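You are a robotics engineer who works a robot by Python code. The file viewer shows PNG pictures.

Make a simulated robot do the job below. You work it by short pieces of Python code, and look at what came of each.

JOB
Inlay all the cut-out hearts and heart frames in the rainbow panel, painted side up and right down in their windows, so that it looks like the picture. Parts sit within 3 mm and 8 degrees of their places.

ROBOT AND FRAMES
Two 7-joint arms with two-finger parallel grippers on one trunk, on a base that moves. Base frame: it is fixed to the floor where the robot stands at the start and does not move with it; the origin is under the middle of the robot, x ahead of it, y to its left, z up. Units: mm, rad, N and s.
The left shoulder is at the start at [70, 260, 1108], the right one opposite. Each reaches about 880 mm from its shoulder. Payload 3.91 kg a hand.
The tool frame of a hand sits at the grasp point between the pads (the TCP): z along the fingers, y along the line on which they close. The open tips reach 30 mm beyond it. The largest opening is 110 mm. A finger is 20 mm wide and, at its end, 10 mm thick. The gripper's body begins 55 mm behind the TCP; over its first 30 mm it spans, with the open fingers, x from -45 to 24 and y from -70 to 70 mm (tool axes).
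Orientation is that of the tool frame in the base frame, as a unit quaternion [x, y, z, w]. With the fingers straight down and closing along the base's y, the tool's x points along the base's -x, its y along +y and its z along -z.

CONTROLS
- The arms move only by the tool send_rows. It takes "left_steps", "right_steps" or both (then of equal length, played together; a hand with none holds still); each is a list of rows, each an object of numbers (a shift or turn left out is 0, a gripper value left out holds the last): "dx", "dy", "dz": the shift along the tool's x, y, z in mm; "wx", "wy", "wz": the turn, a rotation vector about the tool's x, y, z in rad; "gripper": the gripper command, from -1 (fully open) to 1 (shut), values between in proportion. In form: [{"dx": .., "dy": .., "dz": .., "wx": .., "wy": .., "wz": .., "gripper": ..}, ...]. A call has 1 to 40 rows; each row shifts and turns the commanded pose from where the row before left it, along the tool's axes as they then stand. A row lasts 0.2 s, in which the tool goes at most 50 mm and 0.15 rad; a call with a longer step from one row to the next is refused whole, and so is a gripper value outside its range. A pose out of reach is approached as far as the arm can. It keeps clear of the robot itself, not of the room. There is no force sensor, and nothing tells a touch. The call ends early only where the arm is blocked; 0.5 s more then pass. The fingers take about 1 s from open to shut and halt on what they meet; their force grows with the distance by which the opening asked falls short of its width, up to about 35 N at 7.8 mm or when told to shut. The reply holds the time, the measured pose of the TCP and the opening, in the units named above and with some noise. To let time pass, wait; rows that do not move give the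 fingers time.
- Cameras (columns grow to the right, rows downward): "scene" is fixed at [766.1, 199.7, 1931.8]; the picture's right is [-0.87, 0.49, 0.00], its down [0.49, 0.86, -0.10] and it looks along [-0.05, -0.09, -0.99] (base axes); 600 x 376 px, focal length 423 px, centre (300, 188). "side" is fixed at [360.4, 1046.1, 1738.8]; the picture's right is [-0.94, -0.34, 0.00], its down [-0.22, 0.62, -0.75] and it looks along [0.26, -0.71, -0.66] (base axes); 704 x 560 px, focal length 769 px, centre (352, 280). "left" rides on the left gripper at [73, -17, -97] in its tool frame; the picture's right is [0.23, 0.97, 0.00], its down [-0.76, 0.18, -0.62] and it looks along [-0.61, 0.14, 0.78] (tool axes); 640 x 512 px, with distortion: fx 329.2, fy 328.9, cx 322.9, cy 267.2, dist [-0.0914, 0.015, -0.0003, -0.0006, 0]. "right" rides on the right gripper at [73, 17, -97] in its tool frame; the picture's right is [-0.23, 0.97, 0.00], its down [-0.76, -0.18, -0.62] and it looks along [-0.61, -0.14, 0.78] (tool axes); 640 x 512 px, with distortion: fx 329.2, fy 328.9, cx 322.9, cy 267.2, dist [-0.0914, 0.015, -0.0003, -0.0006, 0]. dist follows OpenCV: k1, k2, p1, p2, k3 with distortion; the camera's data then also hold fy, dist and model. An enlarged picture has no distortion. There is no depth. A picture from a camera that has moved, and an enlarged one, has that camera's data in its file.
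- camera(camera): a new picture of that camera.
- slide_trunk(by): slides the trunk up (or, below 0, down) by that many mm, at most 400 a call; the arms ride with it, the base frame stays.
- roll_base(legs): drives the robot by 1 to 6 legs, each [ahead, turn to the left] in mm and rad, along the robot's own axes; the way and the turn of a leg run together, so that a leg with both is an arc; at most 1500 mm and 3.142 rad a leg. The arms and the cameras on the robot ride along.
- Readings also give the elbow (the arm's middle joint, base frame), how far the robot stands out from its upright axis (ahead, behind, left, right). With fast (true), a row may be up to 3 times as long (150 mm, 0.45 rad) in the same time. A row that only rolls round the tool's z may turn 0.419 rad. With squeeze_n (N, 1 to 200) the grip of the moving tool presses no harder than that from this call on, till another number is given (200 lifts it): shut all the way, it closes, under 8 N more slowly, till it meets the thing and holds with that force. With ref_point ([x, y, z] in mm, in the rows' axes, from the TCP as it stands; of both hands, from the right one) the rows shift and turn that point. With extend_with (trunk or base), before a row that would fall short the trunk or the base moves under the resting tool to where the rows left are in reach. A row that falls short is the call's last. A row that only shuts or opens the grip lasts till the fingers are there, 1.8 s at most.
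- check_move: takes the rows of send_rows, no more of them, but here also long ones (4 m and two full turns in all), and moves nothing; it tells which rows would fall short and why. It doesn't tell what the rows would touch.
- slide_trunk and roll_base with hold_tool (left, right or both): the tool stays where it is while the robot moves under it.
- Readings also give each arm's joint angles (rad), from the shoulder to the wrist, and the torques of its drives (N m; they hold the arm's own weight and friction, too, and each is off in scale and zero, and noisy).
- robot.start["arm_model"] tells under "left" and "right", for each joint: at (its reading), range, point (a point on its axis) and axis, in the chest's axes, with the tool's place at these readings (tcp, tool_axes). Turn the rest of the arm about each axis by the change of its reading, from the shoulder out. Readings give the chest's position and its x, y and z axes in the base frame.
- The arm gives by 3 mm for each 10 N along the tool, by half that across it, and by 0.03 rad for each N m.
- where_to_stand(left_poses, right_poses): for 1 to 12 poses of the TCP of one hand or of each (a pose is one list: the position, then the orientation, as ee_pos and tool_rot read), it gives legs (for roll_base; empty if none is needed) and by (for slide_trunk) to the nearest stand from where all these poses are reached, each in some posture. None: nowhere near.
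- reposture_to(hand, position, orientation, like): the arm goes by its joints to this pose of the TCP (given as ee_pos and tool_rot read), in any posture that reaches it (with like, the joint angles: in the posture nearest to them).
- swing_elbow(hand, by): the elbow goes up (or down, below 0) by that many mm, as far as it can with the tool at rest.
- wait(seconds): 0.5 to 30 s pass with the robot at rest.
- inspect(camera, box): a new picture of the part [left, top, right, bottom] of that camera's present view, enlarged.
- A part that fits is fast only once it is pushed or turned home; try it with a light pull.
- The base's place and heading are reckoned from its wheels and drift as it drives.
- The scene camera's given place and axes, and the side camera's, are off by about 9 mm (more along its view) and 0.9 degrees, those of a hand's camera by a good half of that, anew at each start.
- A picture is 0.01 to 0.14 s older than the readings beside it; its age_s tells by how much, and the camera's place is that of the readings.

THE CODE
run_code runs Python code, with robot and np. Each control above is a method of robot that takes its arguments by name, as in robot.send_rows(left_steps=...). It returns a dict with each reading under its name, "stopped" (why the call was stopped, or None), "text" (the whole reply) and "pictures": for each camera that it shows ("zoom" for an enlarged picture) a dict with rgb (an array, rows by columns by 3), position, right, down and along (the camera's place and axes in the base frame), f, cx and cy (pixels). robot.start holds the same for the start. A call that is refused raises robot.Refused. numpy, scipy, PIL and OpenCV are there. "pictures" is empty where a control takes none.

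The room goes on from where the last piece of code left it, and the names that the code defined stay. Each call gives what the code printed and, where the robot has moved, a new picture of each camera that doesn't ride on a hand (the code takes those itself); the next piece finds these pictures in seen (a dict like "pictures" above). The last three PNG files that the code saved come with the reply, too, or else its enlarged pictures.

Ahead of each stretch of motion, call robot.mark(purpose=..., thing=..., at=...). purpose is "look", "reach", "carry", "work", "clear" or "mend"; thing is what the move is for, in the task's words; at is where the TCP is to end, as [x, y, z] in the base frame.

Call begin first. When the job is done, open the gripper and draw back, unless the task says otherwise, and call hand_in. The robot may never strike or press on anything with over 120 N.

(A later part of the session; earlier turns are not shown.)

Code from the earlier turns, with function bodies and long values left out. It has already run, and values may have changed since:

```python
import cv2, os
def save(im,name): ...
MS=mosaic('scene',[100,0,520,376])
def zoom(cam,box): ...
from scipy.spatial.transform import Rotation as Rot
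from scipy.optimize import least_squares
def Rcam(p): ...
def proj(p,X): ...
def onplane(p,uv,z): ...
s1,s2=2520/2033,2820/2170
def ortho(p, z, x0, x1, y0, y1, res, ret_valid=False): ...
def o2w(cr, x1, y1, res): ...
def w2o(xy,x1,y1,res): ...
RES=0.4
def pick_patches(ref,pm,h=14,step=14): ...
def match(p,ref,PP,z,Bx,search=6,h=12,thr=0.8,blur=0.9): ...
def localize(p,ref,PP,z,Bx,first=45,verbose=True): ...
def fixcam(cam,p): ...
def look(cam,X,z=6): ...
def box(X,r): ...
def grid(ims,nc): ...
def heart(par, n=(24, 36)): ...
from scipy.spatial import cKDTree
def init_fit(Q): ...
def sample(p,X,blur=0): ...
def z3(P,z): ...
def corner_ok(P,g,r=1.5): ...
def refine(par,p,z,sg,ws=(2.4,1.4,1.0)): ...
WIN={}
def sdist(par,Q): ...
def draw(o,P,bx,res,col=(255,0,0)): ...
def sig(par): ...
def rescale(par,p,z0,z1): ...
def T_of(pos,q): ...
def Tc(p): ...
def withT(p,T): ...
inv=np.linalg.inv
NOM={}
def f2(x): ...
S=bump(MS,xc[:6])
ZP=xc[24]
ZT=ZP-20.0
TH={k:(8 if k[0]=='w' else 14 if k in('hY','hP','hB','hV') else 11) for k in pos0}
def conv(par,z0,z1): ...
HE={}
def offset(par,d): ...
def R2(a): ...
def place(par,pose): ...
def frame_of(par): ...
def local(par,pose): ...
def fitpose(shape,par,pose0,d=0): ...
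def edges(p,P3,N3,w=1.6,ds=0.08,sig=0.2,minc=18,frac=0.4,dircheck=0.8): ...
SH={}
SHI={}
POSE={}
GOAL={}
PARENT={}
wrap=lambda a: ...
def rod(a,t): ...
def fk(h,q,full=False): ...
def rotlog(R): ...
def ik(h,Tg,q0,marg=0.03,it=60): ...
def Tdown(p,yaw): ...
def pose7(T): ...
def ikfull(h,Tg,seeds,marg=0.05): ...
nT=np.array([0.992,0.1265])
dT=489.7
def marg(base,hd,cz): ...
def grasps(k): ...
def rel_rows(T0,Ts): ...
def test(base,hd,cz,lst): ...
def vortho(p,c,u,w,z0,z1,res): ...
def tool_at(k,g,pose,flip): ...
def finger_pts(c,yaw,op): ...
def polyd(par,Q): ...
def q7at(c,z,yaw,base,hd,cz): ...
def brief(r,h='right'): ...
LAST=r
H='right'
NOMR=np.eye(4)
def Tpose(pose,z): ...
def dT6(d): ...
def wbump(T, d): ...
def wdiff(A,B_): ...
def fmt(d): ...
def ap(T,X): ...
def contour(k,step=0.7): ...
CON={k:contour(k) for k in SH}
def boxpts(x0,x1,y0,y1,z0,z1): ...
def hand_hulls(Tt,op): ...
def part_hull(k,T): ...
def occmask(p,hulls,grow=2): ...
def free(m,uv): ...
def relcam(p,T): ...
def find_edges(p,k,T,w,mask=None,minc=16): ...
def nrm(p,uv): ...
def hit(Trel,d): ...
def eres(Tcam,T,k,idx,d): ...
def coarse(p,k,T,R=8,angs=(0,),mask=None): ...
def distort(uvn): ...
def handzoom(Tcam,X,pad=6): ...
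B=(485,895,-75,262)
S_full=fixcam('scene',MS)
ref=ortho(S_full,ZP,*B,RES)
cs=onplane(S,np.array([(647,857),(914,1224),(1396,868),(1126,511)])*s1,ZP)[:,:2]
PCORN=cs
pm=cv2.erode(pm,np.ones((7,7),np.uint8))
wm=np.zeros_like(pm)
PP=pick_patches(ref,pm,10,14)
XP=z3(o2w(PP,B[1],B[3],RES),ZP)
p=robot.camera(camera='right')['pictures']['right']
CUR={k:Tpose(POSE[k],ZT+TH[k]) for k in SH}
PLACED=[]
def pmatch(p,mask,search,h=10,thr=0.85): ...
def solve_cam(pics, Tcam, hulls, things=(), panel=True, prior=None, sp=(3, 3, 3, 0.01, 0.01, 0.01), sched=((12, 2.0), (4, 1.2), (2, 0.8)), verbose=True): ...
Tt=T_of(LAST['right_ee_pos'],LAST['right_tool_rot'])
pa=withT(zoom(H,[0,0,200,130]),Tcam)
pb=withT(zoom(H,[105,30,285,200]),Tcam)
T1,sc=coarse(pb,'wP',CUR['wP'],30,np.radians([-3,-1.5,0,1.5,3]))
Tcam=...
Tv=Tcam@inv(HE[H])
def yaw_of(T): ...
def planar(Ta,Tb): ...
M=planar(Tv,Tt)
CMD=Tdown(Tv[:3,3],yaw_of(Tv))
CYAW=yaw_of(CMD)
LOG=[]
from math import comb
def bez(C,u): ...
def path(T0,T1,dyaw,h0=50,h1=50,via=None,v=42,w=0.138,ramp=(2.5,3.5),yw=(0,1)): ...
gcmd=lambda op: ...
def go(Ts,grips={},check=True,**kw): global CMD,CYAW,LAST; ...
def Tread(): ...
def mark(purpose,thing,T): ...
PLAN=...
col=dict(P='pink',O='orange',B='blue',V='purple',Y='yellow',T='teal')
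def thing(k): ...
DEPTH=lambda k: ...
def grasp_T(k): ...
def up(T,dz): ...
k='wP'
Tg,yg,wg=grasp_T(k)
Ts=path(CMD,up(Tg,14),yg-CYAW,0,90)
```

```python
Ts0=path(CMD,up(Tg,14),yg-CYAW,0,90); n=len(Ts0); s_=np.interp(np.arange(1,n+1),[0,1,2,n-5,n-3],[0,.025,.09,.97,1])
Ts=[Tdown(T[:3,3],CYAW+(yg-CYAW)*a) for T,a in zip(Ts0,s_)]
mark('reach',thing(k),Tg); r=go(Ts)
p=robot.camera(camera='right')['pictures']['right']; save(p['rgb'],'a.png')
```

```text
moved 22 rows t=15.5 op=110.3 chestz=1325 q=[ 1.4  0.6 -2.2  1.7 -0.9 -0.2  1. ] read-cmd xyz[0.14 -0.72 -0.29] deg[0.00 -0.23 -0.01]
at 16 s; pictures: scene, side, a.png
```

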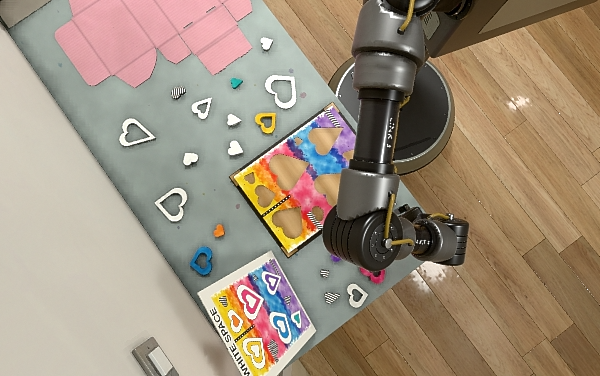

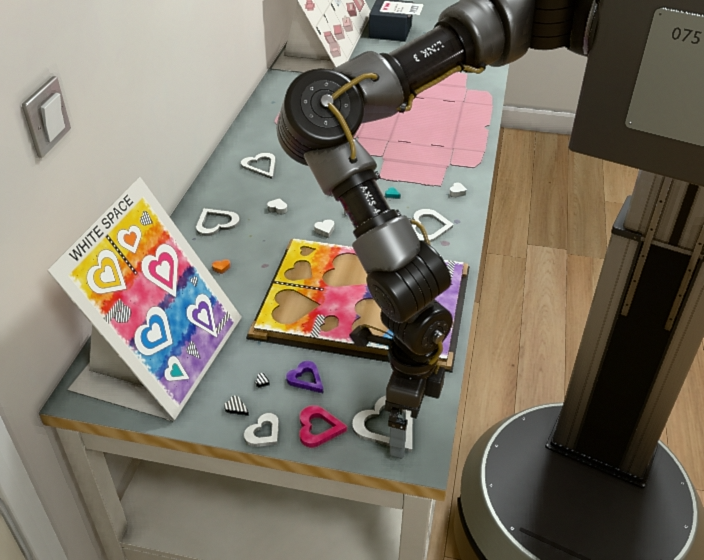

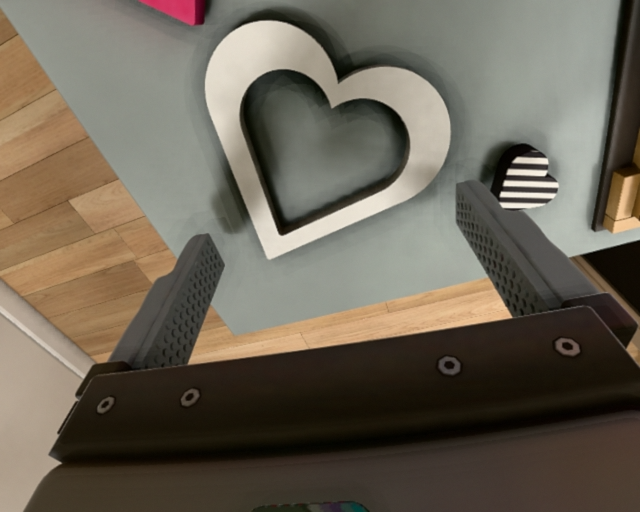

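```python
def overlay(p,items,scale=1):
    o=p['rgb'].copy()
    if scale!=1: o=cv2.resize(o,None,fx=scale,fy=scale,interpolation=cv2.INTER_CUBIC)
    for X,col_ in items:
        uv=proj(p,X)*scale-.5; cv2.polylines(o,[np.round(np.clip(uv,-2e3,5e3)*16).astype(np.int32)],True,col_,1,cv2.LINE_AA,4)
    return o
def outl(k,T): return [ap(T,z3(heart(par,(30,50))[0],0)) for par in [SH[k]]+([SHI[k]] if k in SHI else [])]
def padlines(Tt,op): return [ap(Tt,np.array([(9.75,s_*(op/2+.2),0),(9.75,s_*(op/2+.2),30),(-9.75,s_*(op/2+.2),30),(-9.75,s_*(op/2+.2),0)])) for s_ in (1,-1)]
def hh(op): return lambda Tcam: hand_hulls(Tcam@inv(HE[H]),op)
def see_pick(k,R=5):
    op=LAST['right_opening']; Tcam=Tread()@HE[H]
    pz=handzoom(Tcam,part_hull(k,CUR[k]),18); pw=withT(zoom(H,[0,0,640,380]),Tcam)
    T1,sc=coarse(pz,k,CUR[k],R,np.radians([-1,0,1]),occmask(pz,hh(op)(Tcam))); Tc1=CUR[k]@inv(T1)@Tcam
    near=[j for j in SH if j not in PLACED and (j==k or j[0]!='s') and np.linalg.norm(CUR[j][:2,3]-CUR[k][:2,3])<150]
    Tcam=solve_cam([pz,pw],Tc1,hh(op),near,prior=Tcam,sp=(3,3,1,.003,.003,.02),sched=((5,1.5),(3,1.0),(2,.8)))
    Tv=Tcam@inv(HE[H]); print('  coarse %.2f'%sc,'seen-cmd',fmt(wdiff(Tv,CMD)),'seen-read',fmt(wdiff(Tv,Tread())))
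    LOG.append(dict(k=k,ph='pick',Tcam=Tcam,cmd=CMD.copy(),read=T_of(LAST['right_ee_pos'],LAST['right_tool_rot']),q=np.array(LAST['right_joint angles']),chest=LAST['chest position']))
    return Tv,withT(pz,Tcam),withT(pw,Tcam)
Tv,pz,pw=see_pick(k)
sd_=look('side',ap(Tv,[0,0,25])[0])
op=LAST['right_opening']
fb=[ap(Tv,np.array([(10,s_*(op/2+y),30),(-10,s_*(op/2+y),30)])) for s_ in (1,-1) for y in (0.2,)]
save(grid([overlay(pz,[(x,(0,255,0)) for x in outl(k,CUR[k])]),overlay(pw,[(x,(255,0,0)) for x in padlines(Tv,op)]),overlay(sd_,[(x,(255,0,0)) for x in padlines(Tv,op)])],3),'a.png')
```

```text
cam: patches [] med 0.000 edges [('wP', 97, 0.074), ('wP', 45, 0.37)] off 0.16
  coarse 0.03 seen-cmd xyz[-6.56 -2.83 0.43] deg[-0.04 -0.16 0.54] seen-read xyz[-6.70 -2.11 0.72] deg[-0.04 0.07 0.55]
at 16 s; pictures: none, as the robot has not moved
```

```python
LOG.pop()
Tcam=Tread()@HE[H]; pz=withT(pz,Tcam); m=occmask(pz,hh(op)(Tcam))
T1,sc=coarse(pz,k,CUR[k],14,np.radians([-1,0,1]),m); print(sc,fmt(wdiff(T1,CUR[k])))
a=overlay(pz,[(x,(0,255,0)) for x in outl(k,CUR[k])]); a[m>0]//=2
save(grid([a,overlay(withT(pw,Tcam),[(x,(255,0,0)) for x in padlines(Tread(),op)]),overlay(sd_,[(x,(255,0,0)) for x in padlines(Tread(),op)])[:,:640]],3),'a.png')
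```

```text
0.13724087983666386 xyz[5.61 -10.19 0.00] deg[0.00 0.00 1.00]
at 16 s; pictures: a.png
```

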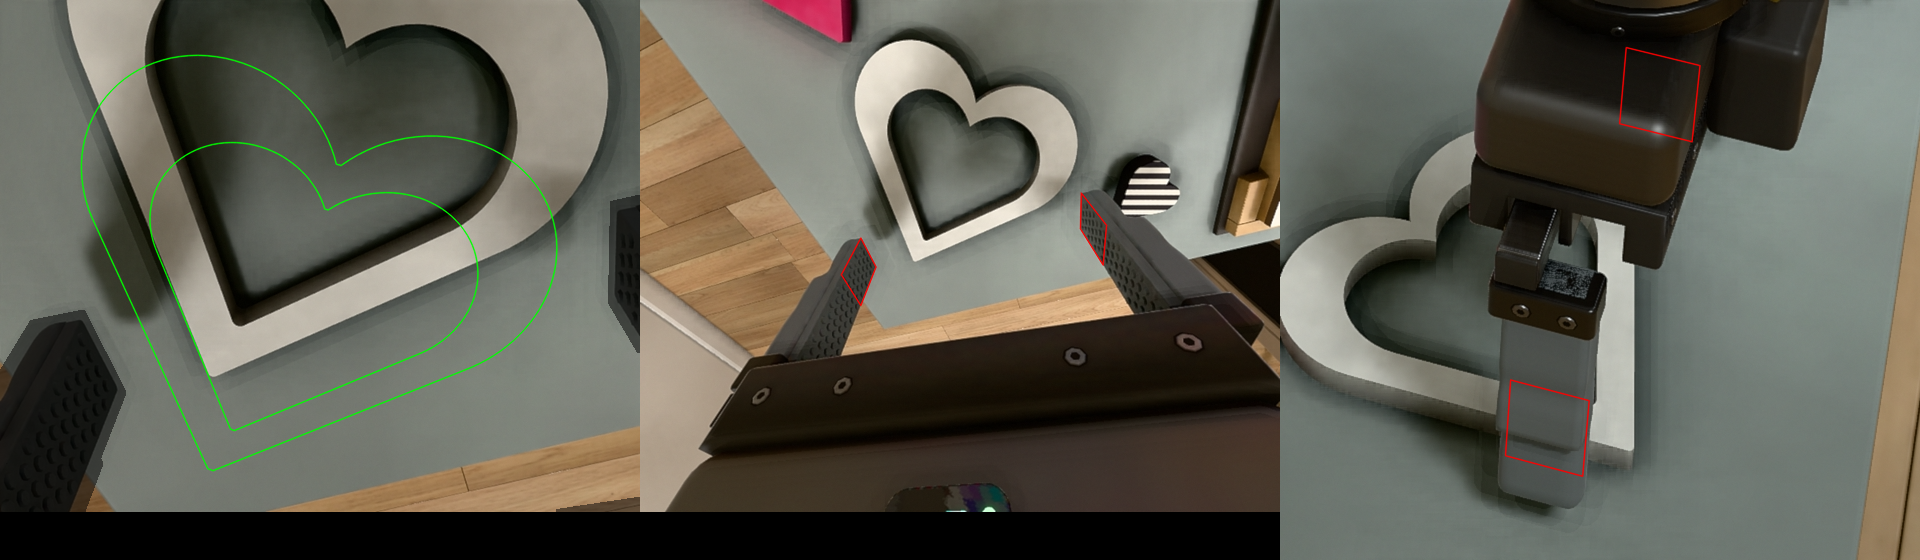

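```python
def solve_part(k,T,obs,sp=(5,5,.15,.003,.003,.1),prior=None,ws=(1.6,1.0,.7),so=.05,verbose=True):
    # obs: list of (picture with pose, mask, group, sigma)
    prior=T if prior is None else prior; sp=np.array(sp); ng=max(o[2] for o in obs)+1
    for it,w in enumerate(ws):
        E=[]
        for p,m,g,sg in obs:
            idx,uv=find_edges(p,k,T,w,m)
            if len(idx)>5: E.append((Tc(p),idx,nrm(p,uv),g,sg))
        def f(x,parts=False):
            T_=wbump(T,x); e=[(eres(C,T_,k,i,d)-x[6+g])/sg for C,i,d,g,sg in E]
            if parts: return e
            return np.concatenate(e+[x[6:]/so*2]),wdiff(T_,prior)/sp*2
        def ff(x):
            a,b=f(x); c=1.2 if it else 3; return np.r_[np.sign(a)*c*np.sqrt(np.log1p((a/c)**2)),b]
        s=least_squares(ff,np.zeros(6+ng),x_scale=np.r_[1,1,1,.01,.01,.01,[.1]*ng]); e=f(s.x,True); T=wbump(T,s.x)
    q=[(g,len(i),round(float(np.mean(np.abs(a*sg)<.2)),2),round(float(np.median(np.abs(a))*sg),3)) for (C,i,d,g,sg),a in zip(E,e)]
    if verbose: print('  part',k,'of',len(CON[k][0]),q,'off',s.x[6:].round(2))
    return T,q
sd_=look('side',CUR[k][:3,3]+[15,0,0],5); ms=occmask(sd_,hand_hulls(Tread(),op),6)
T1,sc=coarse(pw:=withT(pw,Tread()@HE[H]),k,CUR[k],35,np.radians(np.arange(-12,13,2)),occmask(pw,hh(op)(Tread()@HE[H]))); print(sc,fmt(wdiff(T1,CUR[k])))
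T2,q=solve_part(k,T1,[(sd_,ms,0,.1)],ws=(3,1.6,1,.8)); print(fmt(wdiff(T2,CUR[k])))
CUR[k]=T2
def check_loose(ks=None,Tt=None):
    out={}
    for j in ks or [j for j in SH if j not in PLACED]:
        p=look('side',CUR[j][:3,3]); T,q=solve_part(j,CUR[j],[(p,None,0,.1)],ws=(1.2,.8),verbose=False); d=wdiff(T,CUR[j]); out[j]=(d[:2].round(1),round(np.degrees(d[5]),1),round(q[0][1]*q[0][2]/len(CON[j][0]),2) if q else 0)
    return out
print(check_loose(['s1','cP','cV','wO','s3','s4']))
Tv,pz,pw=see_pick(k)
save(grid([overlay(pz,[(x,(0,255,0)) for x in outl(k,CUR[k])]),overlay(sd_,[(x,(255,0,0)) for x in padlines(Tv,op)]+[(x,(0,255,0)) for x in outl(k,CUR[k])])],2),'a.png')
```

```text
0.8854410762157031 xyz[29.59 -9.23 0.00] deg[0.00 0.00 0.00]
  part wP of 850 [(0, 427, 1.0, 0.022)] off [0.02]
xyz[28.88 -9.25 -0.03] deg[0.05 0.06 -0.63]
{'s1': (array([0.1, 1.1]), np.float64(-4.4), 0.08), 'cP': (array([ 0. , -0.1]), np.float64(0.0), 0.99), 'cV': (array([-0.1, -0. ]), np.float64(-0.0), 1.0), 'wO': (array([-0.1, -0. ]), np.float64(-0.0), 1.0), 's3': (array([-0.1,  0.1]), np.float64(-0.1), 0.73), 's4': (array([-0. ,  0.1]), np.float64(-0.0), 0.68)}
  cam: patches [] med 0.000 edges [('wP', 850, 0.025), ('cP', 21, 0.146), ('wP', 850, 0.037), ('cP', 45, 0.081)] off 0.01
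  coarse 0.83 seen-cmd xyz[-0.16 -0.52 0.62] deg[0.03 -0.07 -0.17] seen-read xyz[-0.30 0.20 0.91] deg[0.03 0.16 -0.16]
at 16 s; pictures: a.png
```

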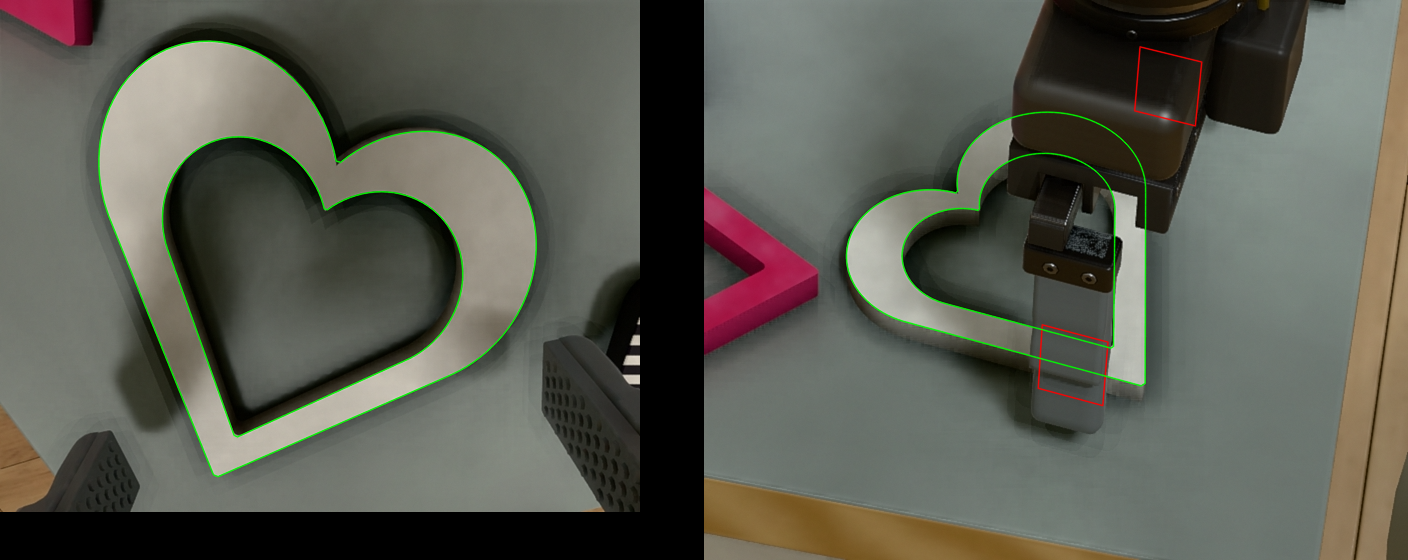

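```python
def pose_of(T): return np.array([T[0,3],T[1,3],np.arctan2(T[1,0],T[0,0])])
def clearance(k,Tg,op):
    Q=finger_pts(Tg[:2,3],yaw_of(Tg),op); return min((round(float(polyd(place(SH[j],pose_of(CUR[j])),Q)),1),j) for j in SH if j!=k)
T1,sc=coarse(pw,'s1',CUR['s1'],8,[0],occmask(pw,hand_hulls(Tv,op))); print('s1',sc,fmt(wdiff(T1,CUR['s1'])))
Tg,yg,wg=grasp_T(k); print(Tg[:3,3],np.degrees(yg),wg,clearance(k,Tg,wg+10))
def corrected(Tv,Tg,tilt=1.0):
    # command that takes the seen pose Tv to Tg
    d=wdiff(Tg,Tv); d[3:5]*=tilt; return wbump(CMD,d)
Tn=corrected(Tv,Tg); Ts=path(CMD,Tn,wrap(yaw_of(Tn)-yaw_of(CMD)),0,16,v=14,ramp=(1.5,2.5))
print(np.array([T[:3,3] for T in Ts]).round(1).T)
assert clearance(k,Tg,wg+10)[0]>4
mark('reach',thing(k),Tg); r=go(Ts,{0:gcmd(wg+10)})
Tv,pz,pw=see_pick(k); print('to target',fmt(wdiff(Tg,Tv)))
save(overlay(pw,[(x,(255,0,0)) for x in padlines(Tv,LAST['right_opening'])]),'a.png')
```

```text
s1 0.1843095766903549 xyz[0.00 0.00 0.00] deg[0.00 0.00 0.00]
[551.807 324.564 832.16 ] 181.38653849269883 93.61387844538682 (12.7, 's1')
[[527.  538.8 549.9 552.  552. ]
 [332.6 329.  325.7 325.1 325.1]
 [846.4 846.2 841.4 833.7 831.5]]
  moved 5 rows t=17.0 op=104.4 chestz=1325 q=[ 1.4  0.6 -2.2  1.7 -0.9 -0.2  0.9] read-cmd xyz[0.79 -0.23 -0.25] deg[0.15 -0.18 -0.12]
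  cam: patches [] med 0.000 edges [('wP', 850, 0.034), ('cP', 16, 0.022), ('wP', 850, 0.048), ('cP', 258, 0.046)] off 0.00
  coarse 0.81 seen-cmd xyz[0.68 0.07 -0.03] deg[0.10 -0.11 -0.15] seen-read xyz[-0.12 0.30 0.22] deg[-0.05 0.08 -0.02]
to target xyz[-0.84 -0.59 0.65] deg[-0.06 0.04 -0.02]
at 17 s; pictures: scene, side, a.png
```

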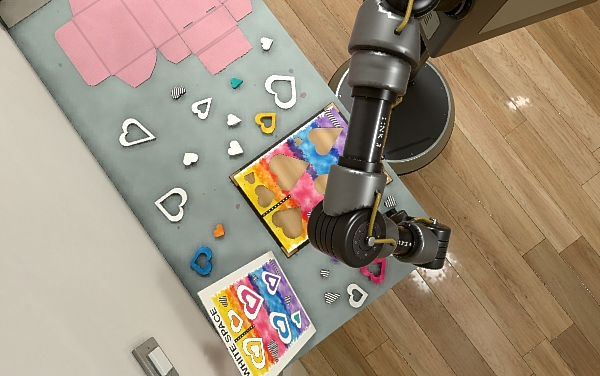

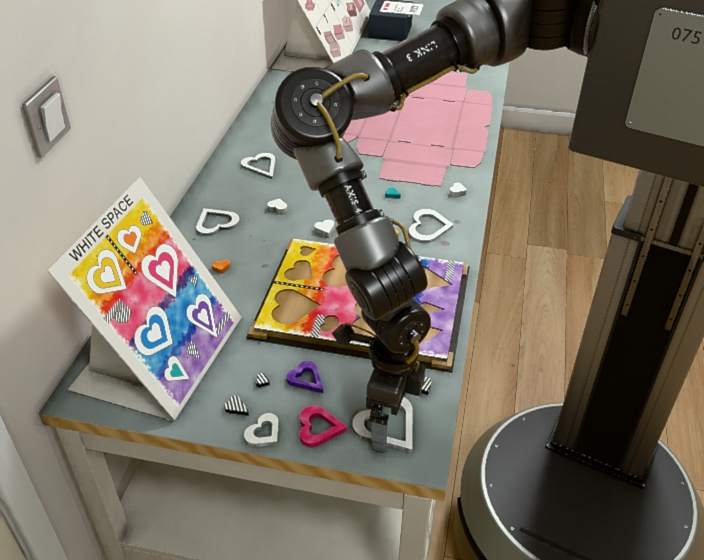

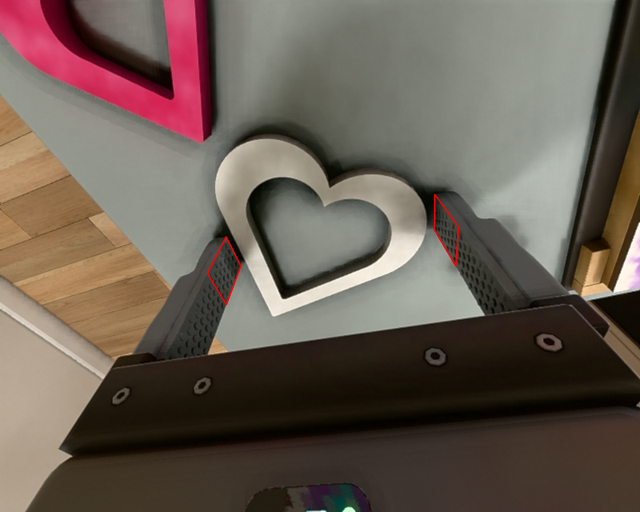

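```python
mark('reach',thing(k),Tg); r=go([CMD.copy()],{0:1.0},check=False,squeeze_n=14)
def see_held(k,Tv):
    # part against the hand camera right after closing; the hand itself has not moved
    op=LAST['right_opening']; Tcam=Tv@HE[H]; pz=handzoom(Tcam,part_hull(k,CUR[k]),14); m=occmask(pz,hand_hulls(Tv,op+1))
    T1,sc=coarse(pz,k,CUR[k],3,np.radians([-2,-1,0,1,2]),m)
    T,q=solve_part(k,T1,[(pz,m,0,.1)],sp=(3,3,.3,.006,.006,.05),ws=(1.2,.8,.6)); G=inv(Tv)@T
    print('  shift on closing',fmt(wdiff(T,CUR[k])),'depth %.2f'%(30-G[2,3]))
    return G,pz,T
G,pz,T=see_held(k,Tv)
Tcam=Tv@HE[H]; op=LAST['right_opening']
a=handzoom(Tcam,ap(Tv,boxpts(-14,14,-op/2-8,-op/2+8,22,32))); b=handzoom(Tcam,ap(Tv,boxpts(-14,14,op/2-8,op/2+8,22,32)))
it=[(x,(255,0,0)) for x in padlines(Tv,op)]+[(x,(0,255,0)) for x in outl(k,T)]
save(grid([overlay(x,it) for x in (pz,a,b)],3),'a.png')
```

```text
moved 1 rows t=18.0 op=92.5 chestz=1325 q=[ 1.4  0.6 -2.2  1.7 -0.9 -0.2  0.9] read-cmd xyz[0.70 -0.13 -0.45] deg[0.03 -0.18 -0.12]
  part wP of 850 [(0, 779, 1.0, 0.014)] off [-0.03]
  shift on closing xyz[-0.33 0.75 -0.22] deg[-0.03 -0.09 0.14] depth 4.62
at 18 s; pictures: scene, side, a.png
```

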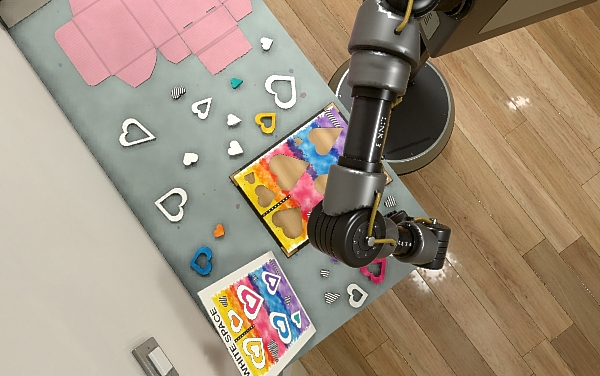

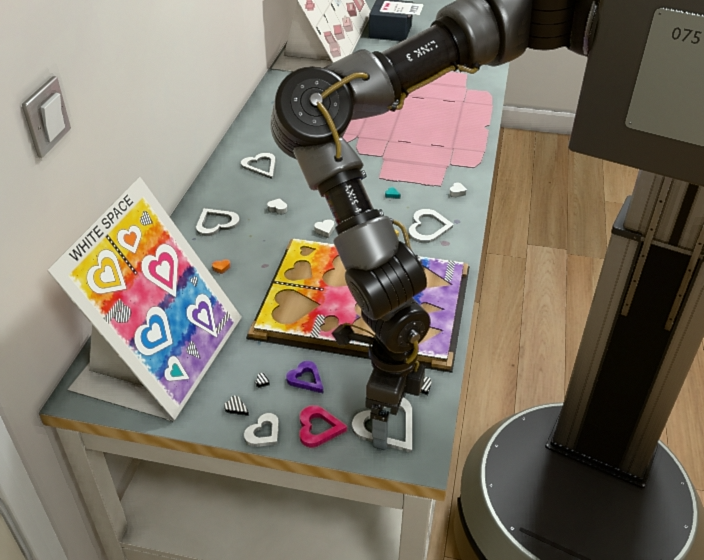

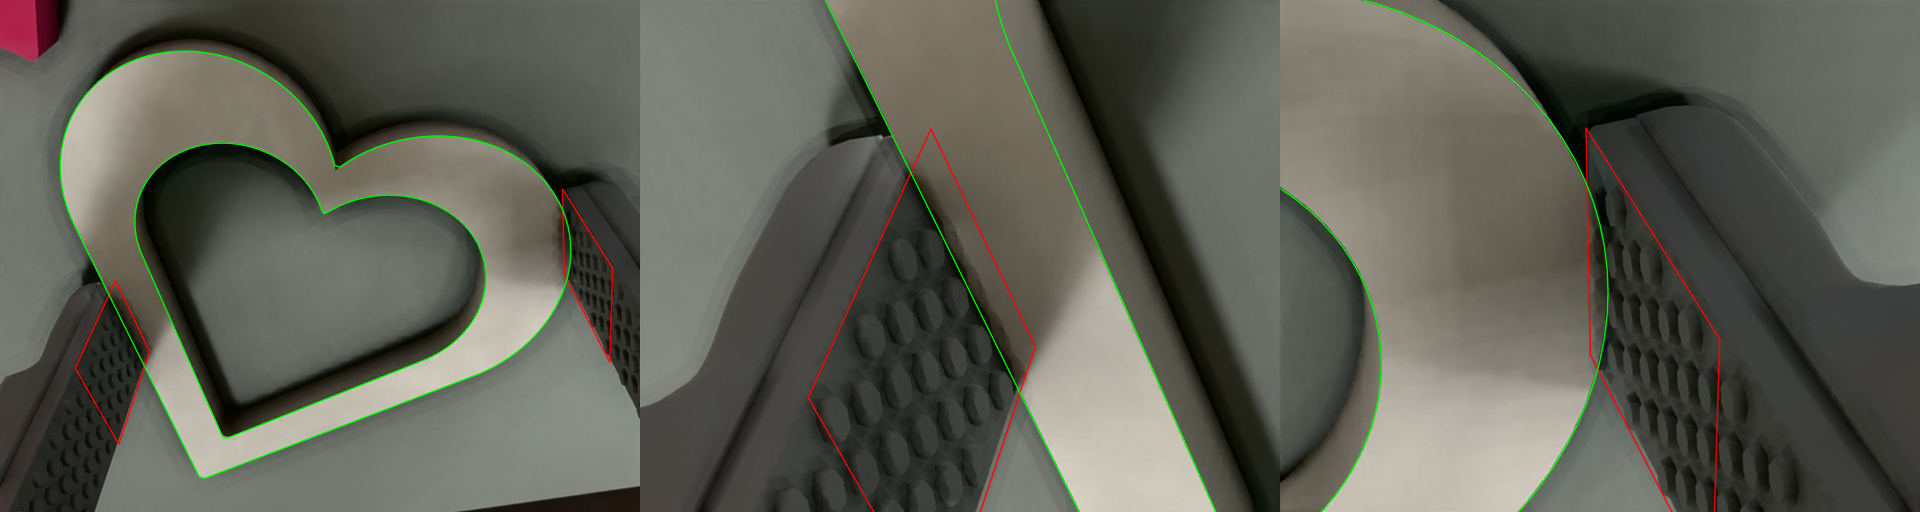

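```python
HB=(420,1180,-450,500)
def heightmap(skip=()):
    Hm=np.full((HB[1]-HB[0],HB[3]-HB[2]),ZT,np.float32); px=lambda P:np.round(w2o(P,HB[1],HB[3],1)).astype(np.int32)
    c=PCORN.mean(0); cv2.fillPoly(Hm,[px(c+(PCORN-c)*1.09)],ZP-2); cv2.fillPoly(Hm,[px(PCORN)],ZP)
    for j in sorted(SH,key=lambda j:CUR[j][2,3]):
        if j not in skip: cv2.fillPoly(Hm,[px(outl(j,CUR[j])[0][:,:2])],float(CUR[j][2,3]))
    return Hm
def sweep(Ts,k=None,G=None,op=60,skip=(),near=7):
    # least height over what lies below, away from the two ends of the path
    Hm=cv2.dilate(heightmap(skip),np.ones((5,5),np.uint8)); pts=z3(finger_pts(np.zeros(2),0,op),30)
    if k: pts=np.vstack([pts,ap(G,z3(heart(SH[k],(8,12))[0],-TH[k]))])
    seq=[CMD]+Ts; worst=(99,0); card=999
    cam=np.vstack([boxpts(55,100,-5,40,-120,-80),boxpts(-24,24,-68,68,-130,-55),boxpts(-45,0,-20,20,-130,-55)]); wall=999
    for i in range(len(Ts)):
        for a in (.33,.66,1):
            X=ap(seq[i],pts)*(1-a)+ap(seq[i+1],pts)*a; t=seq[i][:2,3]*(1-a)+seq[i+1][:2,3]*a
            if min(np.linalg.norm(t-CMD[:2,3]),np.linalg.norm(t-Ts[-1][:2,3]))<near: continue
            cr=np.clip(np.round(w2o(X[:,:2],HB[1],HB[3],1)).astype(int),0,np.array(Hm.shape[::-1])-1); worst=min(worst,(round(float((X[:,2]-Hm[cr[:,1],cr[:,0]]).min()),1),i))
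        Y=ap(Ts[i],cam); wr=ap(Ts[i],[(0,0,z) for z in (-150,-190,-230)])
        card=min(card,CARD.query(Y)[0].min(),CARD.query(wr)[0].min()-52); wall=min(wall,(635-(Y[:,:2]@nT-dT)).min(),(635-(wr[:,:2]@nT-dT)).min()-52)
    return dict(below=worst,card=round(card),wall=round(wall))
a_,b_=np.meshgrid(np.linspace(0,1,60),np.linspace(0,1,50)); c0=np.array([864.2,201,804.4])
CARD=cKDTree(c0+a_.reshape(-1,1)*(np.array([1015.4,202.4,1062.6])-c0)+b_.reshape(-1,1)*(np.array([860.9,440.2,804.4])-c0))
def goal_T(k):
    pr=PARENT[k]; Tg=Tpose(GOAL[k],ZP-4+TH[k])
    if pr:
        d=pose_of(CUR[pr]); Tg=Tpose(d,0)@inv(Tpose(GOAL[pr],0))@Tg
    return Tg
def rim(k): return CUR[PARENT[k]][2,3] if PARENT[k] else ZP
def hover_T(k,gap): T=goal_T(k); T[2,3]=rim(k)+gap+TH[k]; return T
def carry(k,G,gap=3,h0=60,h1=36,dyaw=None,via=None,bias=np.zeros(6),**kw):
    Tn=wbump(hover_T(k,gap)@inv(G),-bias); dy=wrap(yaw_of(Tn)-yaw_of(CMD)) if dyaw is None else dyaw+wrap(yaw_of(Tn)-yaw_of(CMD)-dyaw)
    Ts=path(CMD,Tn,dy,h0,h1,via,**kw); sw=sweep(Ts,k,G,LAST['right_opening'],(k,)); print('  carry',len(Ts),sw)
    assert sw['below'][0]>6 and sw['card']>10 and sw['wall']>8
    mark('carry',thing(k),goal_T(k)@inv(G)); return go(Ts)
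def see_place(k,G,side=True,show=True):
    op=LAST['right_opening']; Tt=Tread(); Tcam=Tt@HE[H]; Tp=Tt@G; pr=PARENT[k]
    root=k if not pr else 'w'+k[1]
    pz=handzoom(Tcam,part_hull(k,Tp),14); pw=withT(zoom(H,[0,0,330,300]),Tcam); pv=withT(zoom(H,[310,0,640,300]),Tcam)
    hu=lambda C: hand_hulls(C@inv(HE[H]),op+1)+[part_hull(k,C@inv(HE[H])@G)]
    Tcam=solve_cam([pw,pv],Tcam,hu,[],sp=(3,3,2,.006,.006,.02),sched=((8,1.5),(3,1.0),(2,.8)))
    Tv=Tcam@inv(HE[H]); pz=withT(pz,Tcam); Tp=Tv@G; m=occmask(pz,hand_hulls(Tv,op+1)); obs=[(pz,m,0,.08)]
    sd_=look('side',Tp[:3,3],6)
    if side: obs.append((sd_,occmask(sd_,hand_hulls(Tv,op+1)+[ap(Tv,boxpts(-45,100,-50,50,-260,-75))],3),1,.08))
    T,q=solve_part(k,Tp,obs,sp=(1,1,.3,.01,.01,.02),ws=(1.0,.7,.5)); G2=inv(Tv)@T
    e=wdiff(T,goal_T(k)); print('  seen-cmd',fmt(wdiff(Tv,CMD)),'| slip',fmt(wdiff(T,Tp))); print('  PART-GOAL',fmt(e),'bottom over rim %.2f'%(T[2,3]-TH[k]-rim(k)),'tips over rim %.2f'%(Tv[2,3]-30-rim(k)),'play left %.2f'%play(k,T))
    LOG.append(dict(k=k,ph='place',Tcam=Tcam,cmd=CMD.copy(),read=T_of(LAST['right_ee_pos'],LAST['right_tool_rot']),q=np.array(LAST['right_joint angles']),chest=LAST['chest position']))
    if show:
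        it=[(x,(0,255,0)) for x in outl(k,T)]; save(grid([overlay(pz,it),overlay(sd_,it)[24:536,32:672]],2),'a.png')
    return Tv,T,G2
def play(k,T):
    pr=PARENT[k]; hole=place(SHI[pr],pose_of(CUR[pr])) if pr else WIN[k if k[0]=='s' else k[1]]
    P,N,g=heart(SH[k],(20,30)); P=P[corner_ok(P,g,1.5)]; return float(-sdist(hole,ap(T,z3(P,-TH[k]))[:,:2]).max())
r=carry(k,G)
Tv,T,G=see_place(k,G)
```

```text
carry 13 {'below': (14.0, 11), 'card': 164, 'wall': 292}
  moved 13 rows t=20.9 op=92.5 chestz=1323 q=[ 1.2  1.6 -2.3  2.1 -0.6 -0.5 -0.3] read-cmd xyz[2.41 -0.67 0.43] deg[-0.15 -0.04 -0.13]
  cam: patches [225, 91] med 0.031 edges [] off 0.00
  part wP of 850 [(0, 778, 0.99, 0.033), (1, 586, 1.0, 0.066)] off [-0.03 -0.02]
  seen-cmd xyz[1.23 0.25 0.74] deg[-0.14 -0.01 -0.19] | slip xyz[-0.04 0.03 -0.10] deg[-0.19 0.04 -0.04]
  PART-GOAL xyz[1.23 0.23 7.62] deg[-0.33 0.03 -0.22] bottom over rim 3.62 tips over rim 7.12 play left -0.81
at 21 s; pictures: scene, side, a.png
```

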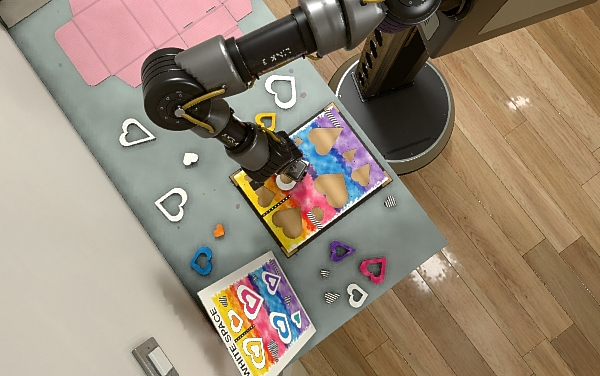

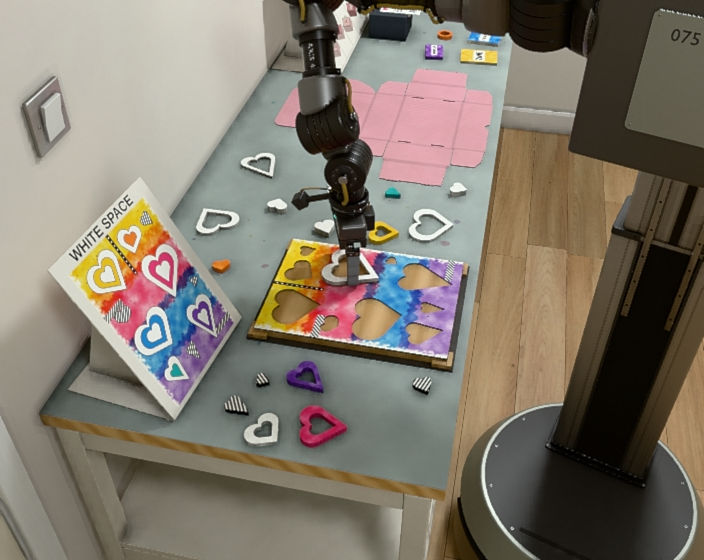

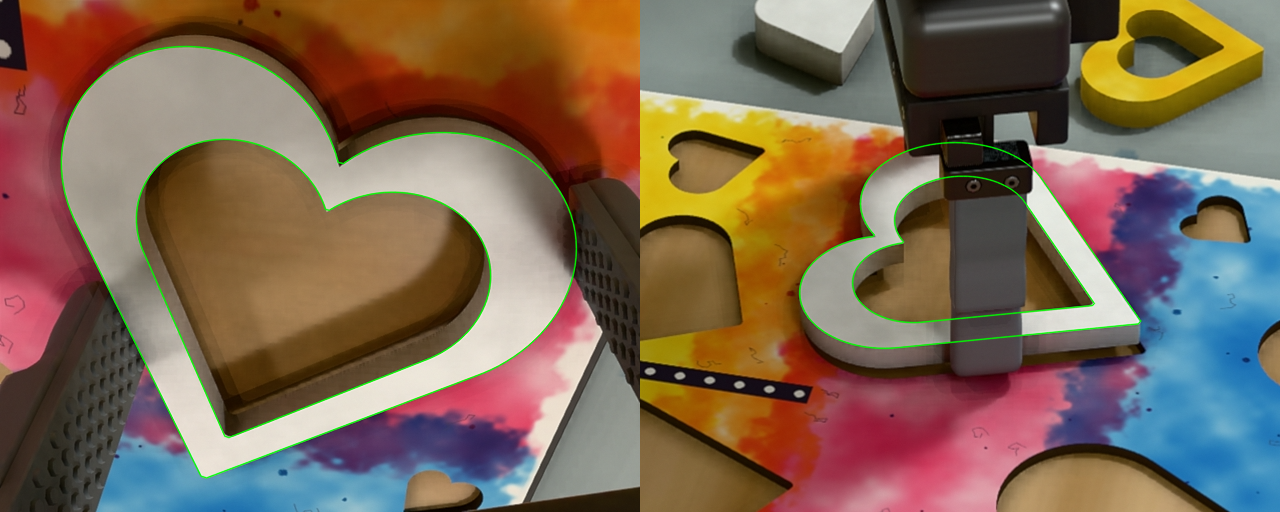

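```python
def nudge(k,Tv,G,gap,n=2,tilt=1.0):
    Tn=corrected(Tv,hover_T(k,gap)@inv(G),tilt); d=wdiff(Tn,CMD); Ts=[]
    for i in range(1,n+1):
        e=d.copy(); e[2]*=i/n; Ts.append(wbump(CMD,e))
    print('  nudge',fmt(d)); return go(Ts,check=False)
r=nudge(k,Tv,G,1.0)
Tv,T,G=see_place(k,G)
```

```text
nudge xyz[-1.21 -0.37 -2.66] deg[0.33 -0.03 0.22]
  moved 2 rows t=21.5 op=92.5 chestz=1323 q=[ 1.2  1.6 -2.3  2.1 -0.6 -0.5 -0.4] read-cmd xyz[1.51 -1.17 0.39] deg[0.05 -0.24 0.12]
  cam: patches [219, 91] med 0.033 edges [] off 0.00
  part wP of 850 [(0, 779, 1.0, 0.03), (1, 584, 1.0, 0.056)] off [-0.03  0.01]
  seen-cmd xyz[0.72 -0.12 0.58] deg[-0.02 -0.31 0.10] | slip xyz[-0.01 -0.12 0.12] deg[0.30 -0.00 0.03]
  PART-GOAL xyz[-0.42 -0.45 4.96] deg[0.42 -0.31 0.31] bottom over rim 0.96 tips over rim 4.30 play left -0.28
at 22 s; pictures: scene, side, a.png
```

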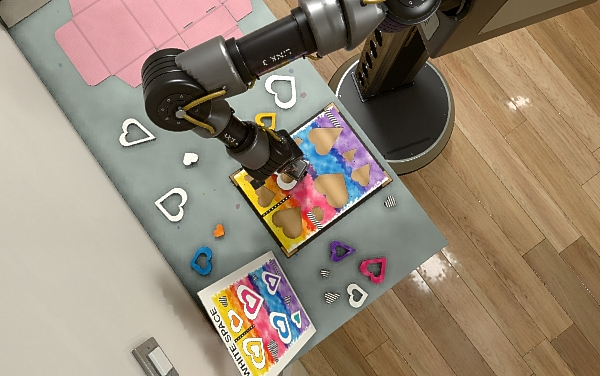

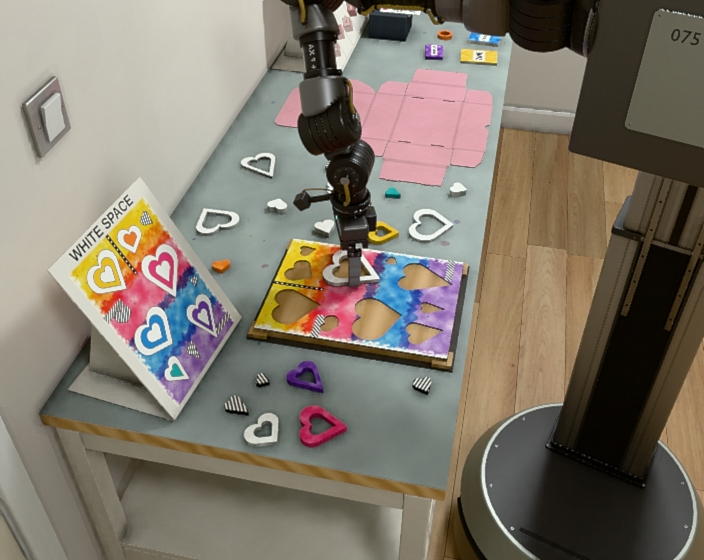

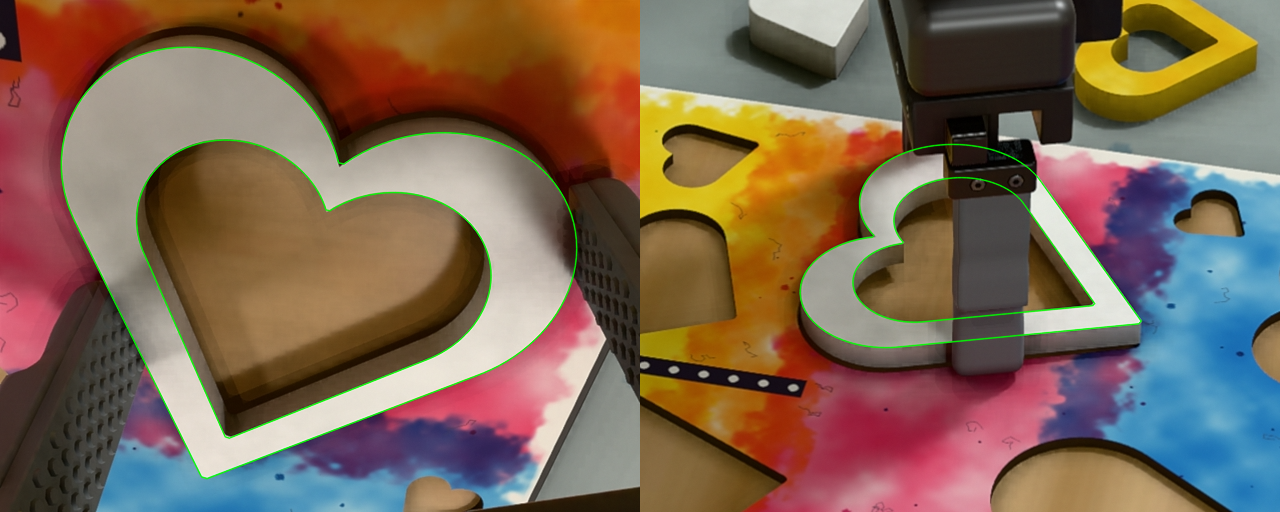

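```python
LOG.pop()
op=LAST['right_opening']; hu=lambda C: hand_hulls(C@inv(HE[H]),op+1)+[part_hull(k,C@inv(HE[H])@G)]
for rep in range(2):
    Tcam=Tv@HE[H]
    for bx in ([[0,0,330,300],[310,0,640,300]],[[0,0,640,380]],[[0,0,230,184],[200,0,430,184],[410,0,640,184],[0,170,230,354],[200,170,430,354],[410,170,640,354]]):
        ps=[withT(zoom(H,b),Tcam) for b in bx]
        C=solve_cam(ps,Tcam,hu,[],sp=(3,3,2,.02,.02,.02),sched=((4,1.5),(3,1.0),(2,.8))); print(fmt(wdiff(C@inv(HE[H]),CMD)))
    pz=handzoom(C,part_hull(k,T),14); T1,_=solve_part(k,T,[(pz,occmask(pz,hand_hulls(Tv,op+1)),0,.08)],sp=(1,1,1,.03,.03,.03),ws=(.8,.5)); print('hand',fmt(wdiff(T1,goal_T(k))))
    sd_=look('side',T[:3,3],6); T2,_=solve_part(k,T1,[(sd_,occmask(sd_,hand_hulls(Tv,op+1),3),0,.08)],sp=(1,1,.05,.001,.001,.03),ws=(.8,.5)); print('side',fmt(wdiff(T2,goal_T(k))))
o=ps[1]['rgb']; save(grid([p['rgb'][::2,::2] for p in ps],3),'a.png')
```

```text
cam: patches [218, 91] med 0.033 edges [] off 0.00
xyz[0.72 -0.12 0.58] deg[-0.02 -0.31 0.10]
  cam: patches [379] med 0.039 edges [] off 0.00
xyz[0.73 -0.14 0.56] deg[-0.01 -0.33 0.09]
  cam: patches [106, 55, 42, 118, 66, 5] med 0.031 edges [] off 0.00
xyz[0.71 -0.13 0.57] deg[-0.02 -0.32 0.09]
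  part wP of 850 [(0, 779, 1.0, 0.017)] off [-0.03]
hand xyz[-0.41 -0.41 4.91] deg[0.27 -0.30 0.32]
  part wP of 850 [(0, 582, 1.0, 0.025)] off [0.]
side xyz[-0.44 -0.61 4.92] deg[0.27 -0.29 0.28]
  cam: patches [218, 91] med 0.032 edges [] off 0.00
xyz[0.72 -0.12 0.58] deg[-0.02 -0.31 0.10]
  cam: patches [380] med 0.038 edges [] off 0.00
xyz[0.73 -0.15 0.55] deg[-0.00 -0.34 0.09]
  cam: patches [106, 55, 42, 117, 65, 5] med 0.029 edges [] off 0.00
xyz[0.71 -0.13 0.57] deg[-0.02 -0.32 0.09]
  part wP of 850 [(0, 779, 1.0, 0.017)] off [-0.03]
hand xyz[-0.41 -0.40 4.91] deg[0.27 -0.29 0.32]
  part wP of 850 [(0, 582, 1.0, 0.026)] off [0.]
side xyz[-0.44 -0.61 4.92] deg[0.27 -0.29 0.28]
at 22 s; pictures: a.png
```

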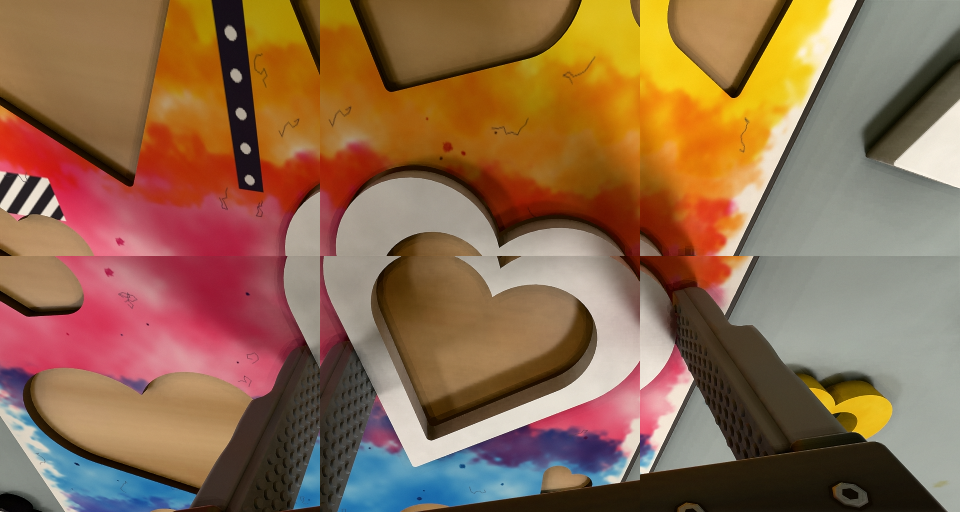

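```python
def see_place(k,G,show=True,side=True):
    op=LAST['right_opening']; Tt=Tread(); Tcam=Tt@HE[H]; Tp=Tt@G; pr=PARENT[k]
    pz=handzoom(Tcam,part_hull(k,Tp),14); pw=withT(zoom(H,[0,0,640,380]),Tcam)
    hu=lambda C: hand_hulls(C@inv(HE[H]),op+1)+[part_hull(k,C@inv(HE[H])@G)]
    Tcam=solve_cam([pw],Tcam,hu,[],sp=(3,3,2,.006,.006,.02),sched=((8,1.5),(3,1.0),(2,.8)))
    Tv=Tcam@inv(HE[H]); pz=withT(pz,Tcam); Tp=Tv@G; m=occmask(pz,hand_hulls(Tv,op+1))
    T,q=solve_part(k,Tp,[(pz,m,0,.1)],sp=(1,1,.08,.004,.004,.02),ws=(1.0,.7,.5)); G2=inv(Tv)@T
    sd_=look('side',T[:3,3],6); ms=occmask(sd_,hand_hulls(Tv,op+1)+[ap(Tv,boxpts(-45,100,-50,50,-260,-75))],3)
    T2,q2=solve_part(k,T,[(sd_,ms,0,.1)],sp=(1,1,.005,.0002,.0002,.02),ws=(1.0,.6),verbose=False)
    e=wdiff(T,goal_T(k)); print('  seen-cmd',fmt(wdiff(Tv,CMD)),'| slip',fmt(wdiff(T,Tp)),'| side-hand',wdiff(T2,T)[:2].round(2),q2)
    print('  PART-GOAL',fmt(e),'bottom over rim %.2f'%(T[2,3]-TH[k]-rim(k)),'tips over rim %.2f'%(Tv[2,3]-30-rim(k)),'play left %.2f'%play(k,T))
    LOG.append(dict(k=k,ph='place',Tcam=Tcam,cmd=CMD.copy(),read=T_of(LAST['right_ee_pos'],LAST['right_tool_rot']),q=np.array(LAST['right_joint angles']),chest=LAST['chest position']))
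    if show:
        it=[(x,(0,255,0)) for x in outl(k,T)]; save(grid([overlay(pz,it),overlay(sd_,it)[24:536,32:672]],2),'a.png')
    return Tv,T,G2
Tv,T,G=see_place(k,G,False); print(LAST['right_joint angles'],LAST['right_joint torques'])
r=nudge(k,Tv,G,0.7,1); print(LAST['right_joint angles'],LAST['right_joint torques'])
Tv,T,G=see_place(k,G)
```

```text
cam: patches [380] med 0.037 edges [] off 0.00
  part wP of 850 [(0, 779, 1.0, 0.017)] off [-0.03]
  seen-cmd xyz[0.73 -0.14 0.56] deg[-0.01 -0.33 0.09] | slip xyz[0.02 0.05 -0.03] deg[-0.13 0.01 0.01] | side-hand [-0.06 -0.2 ] [(0, 582, 1.0, 0.029)]
  PART-GOAL xyz[-0.38 -0.41 4.91] deg[0.30 -0.32 0.31] bottom over rim 0.91 tips over rim 4.27 play left -0.23
[1.237, 1.566, -2.278, 2.121, -0.597, -0.475, -0.361] [4.19, 7.67, 3.17, 1.15, 0.28, 0.23, -0.01]
  nudge xyz[0.48 0.53 -0.19] deg[-0.30 0.32 -0.31]
  moved 1 rows t=22.0 op=92.5 chestz=1323 q=[ 1.2  1.6 -2.3  2.1 -0.6 -0.5 -0.4] read-cmd xyz[0.64 -1.30 0.39] deg[0.17 0.11 0.06]
[1.237, 1.566, -2.274, 2.114, -0.6, -0.456, -0.353] [5.17, 6.83, 3.44, 0.24, 0.08, 0.26, 0.07]
  cam: patches [382] med 0.039 edges [] off 0.00
  part wP of 850 [(0, 779, 1.0, 0.017)] off [-0.03]
  seen-cmd xyz[-0.08 -0.50 0.45] deg[0.15 -0.01 -0.06] | slip xyz[-0.02 -0.00 -0.00] deg[-0.02 0.01 -0.00] | side-hand [ 0.07 -0.2 ] [(0, 586, 1.0, 0.025)]
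  PART-GOAL xyz[-0.95 -0.29 4.62] deg[0.15 0.34 -0.15] bottom over rim 0.62 tips over rim 3.97 play left -0.47
at 22 s; pictures: scene, side, a.png
```

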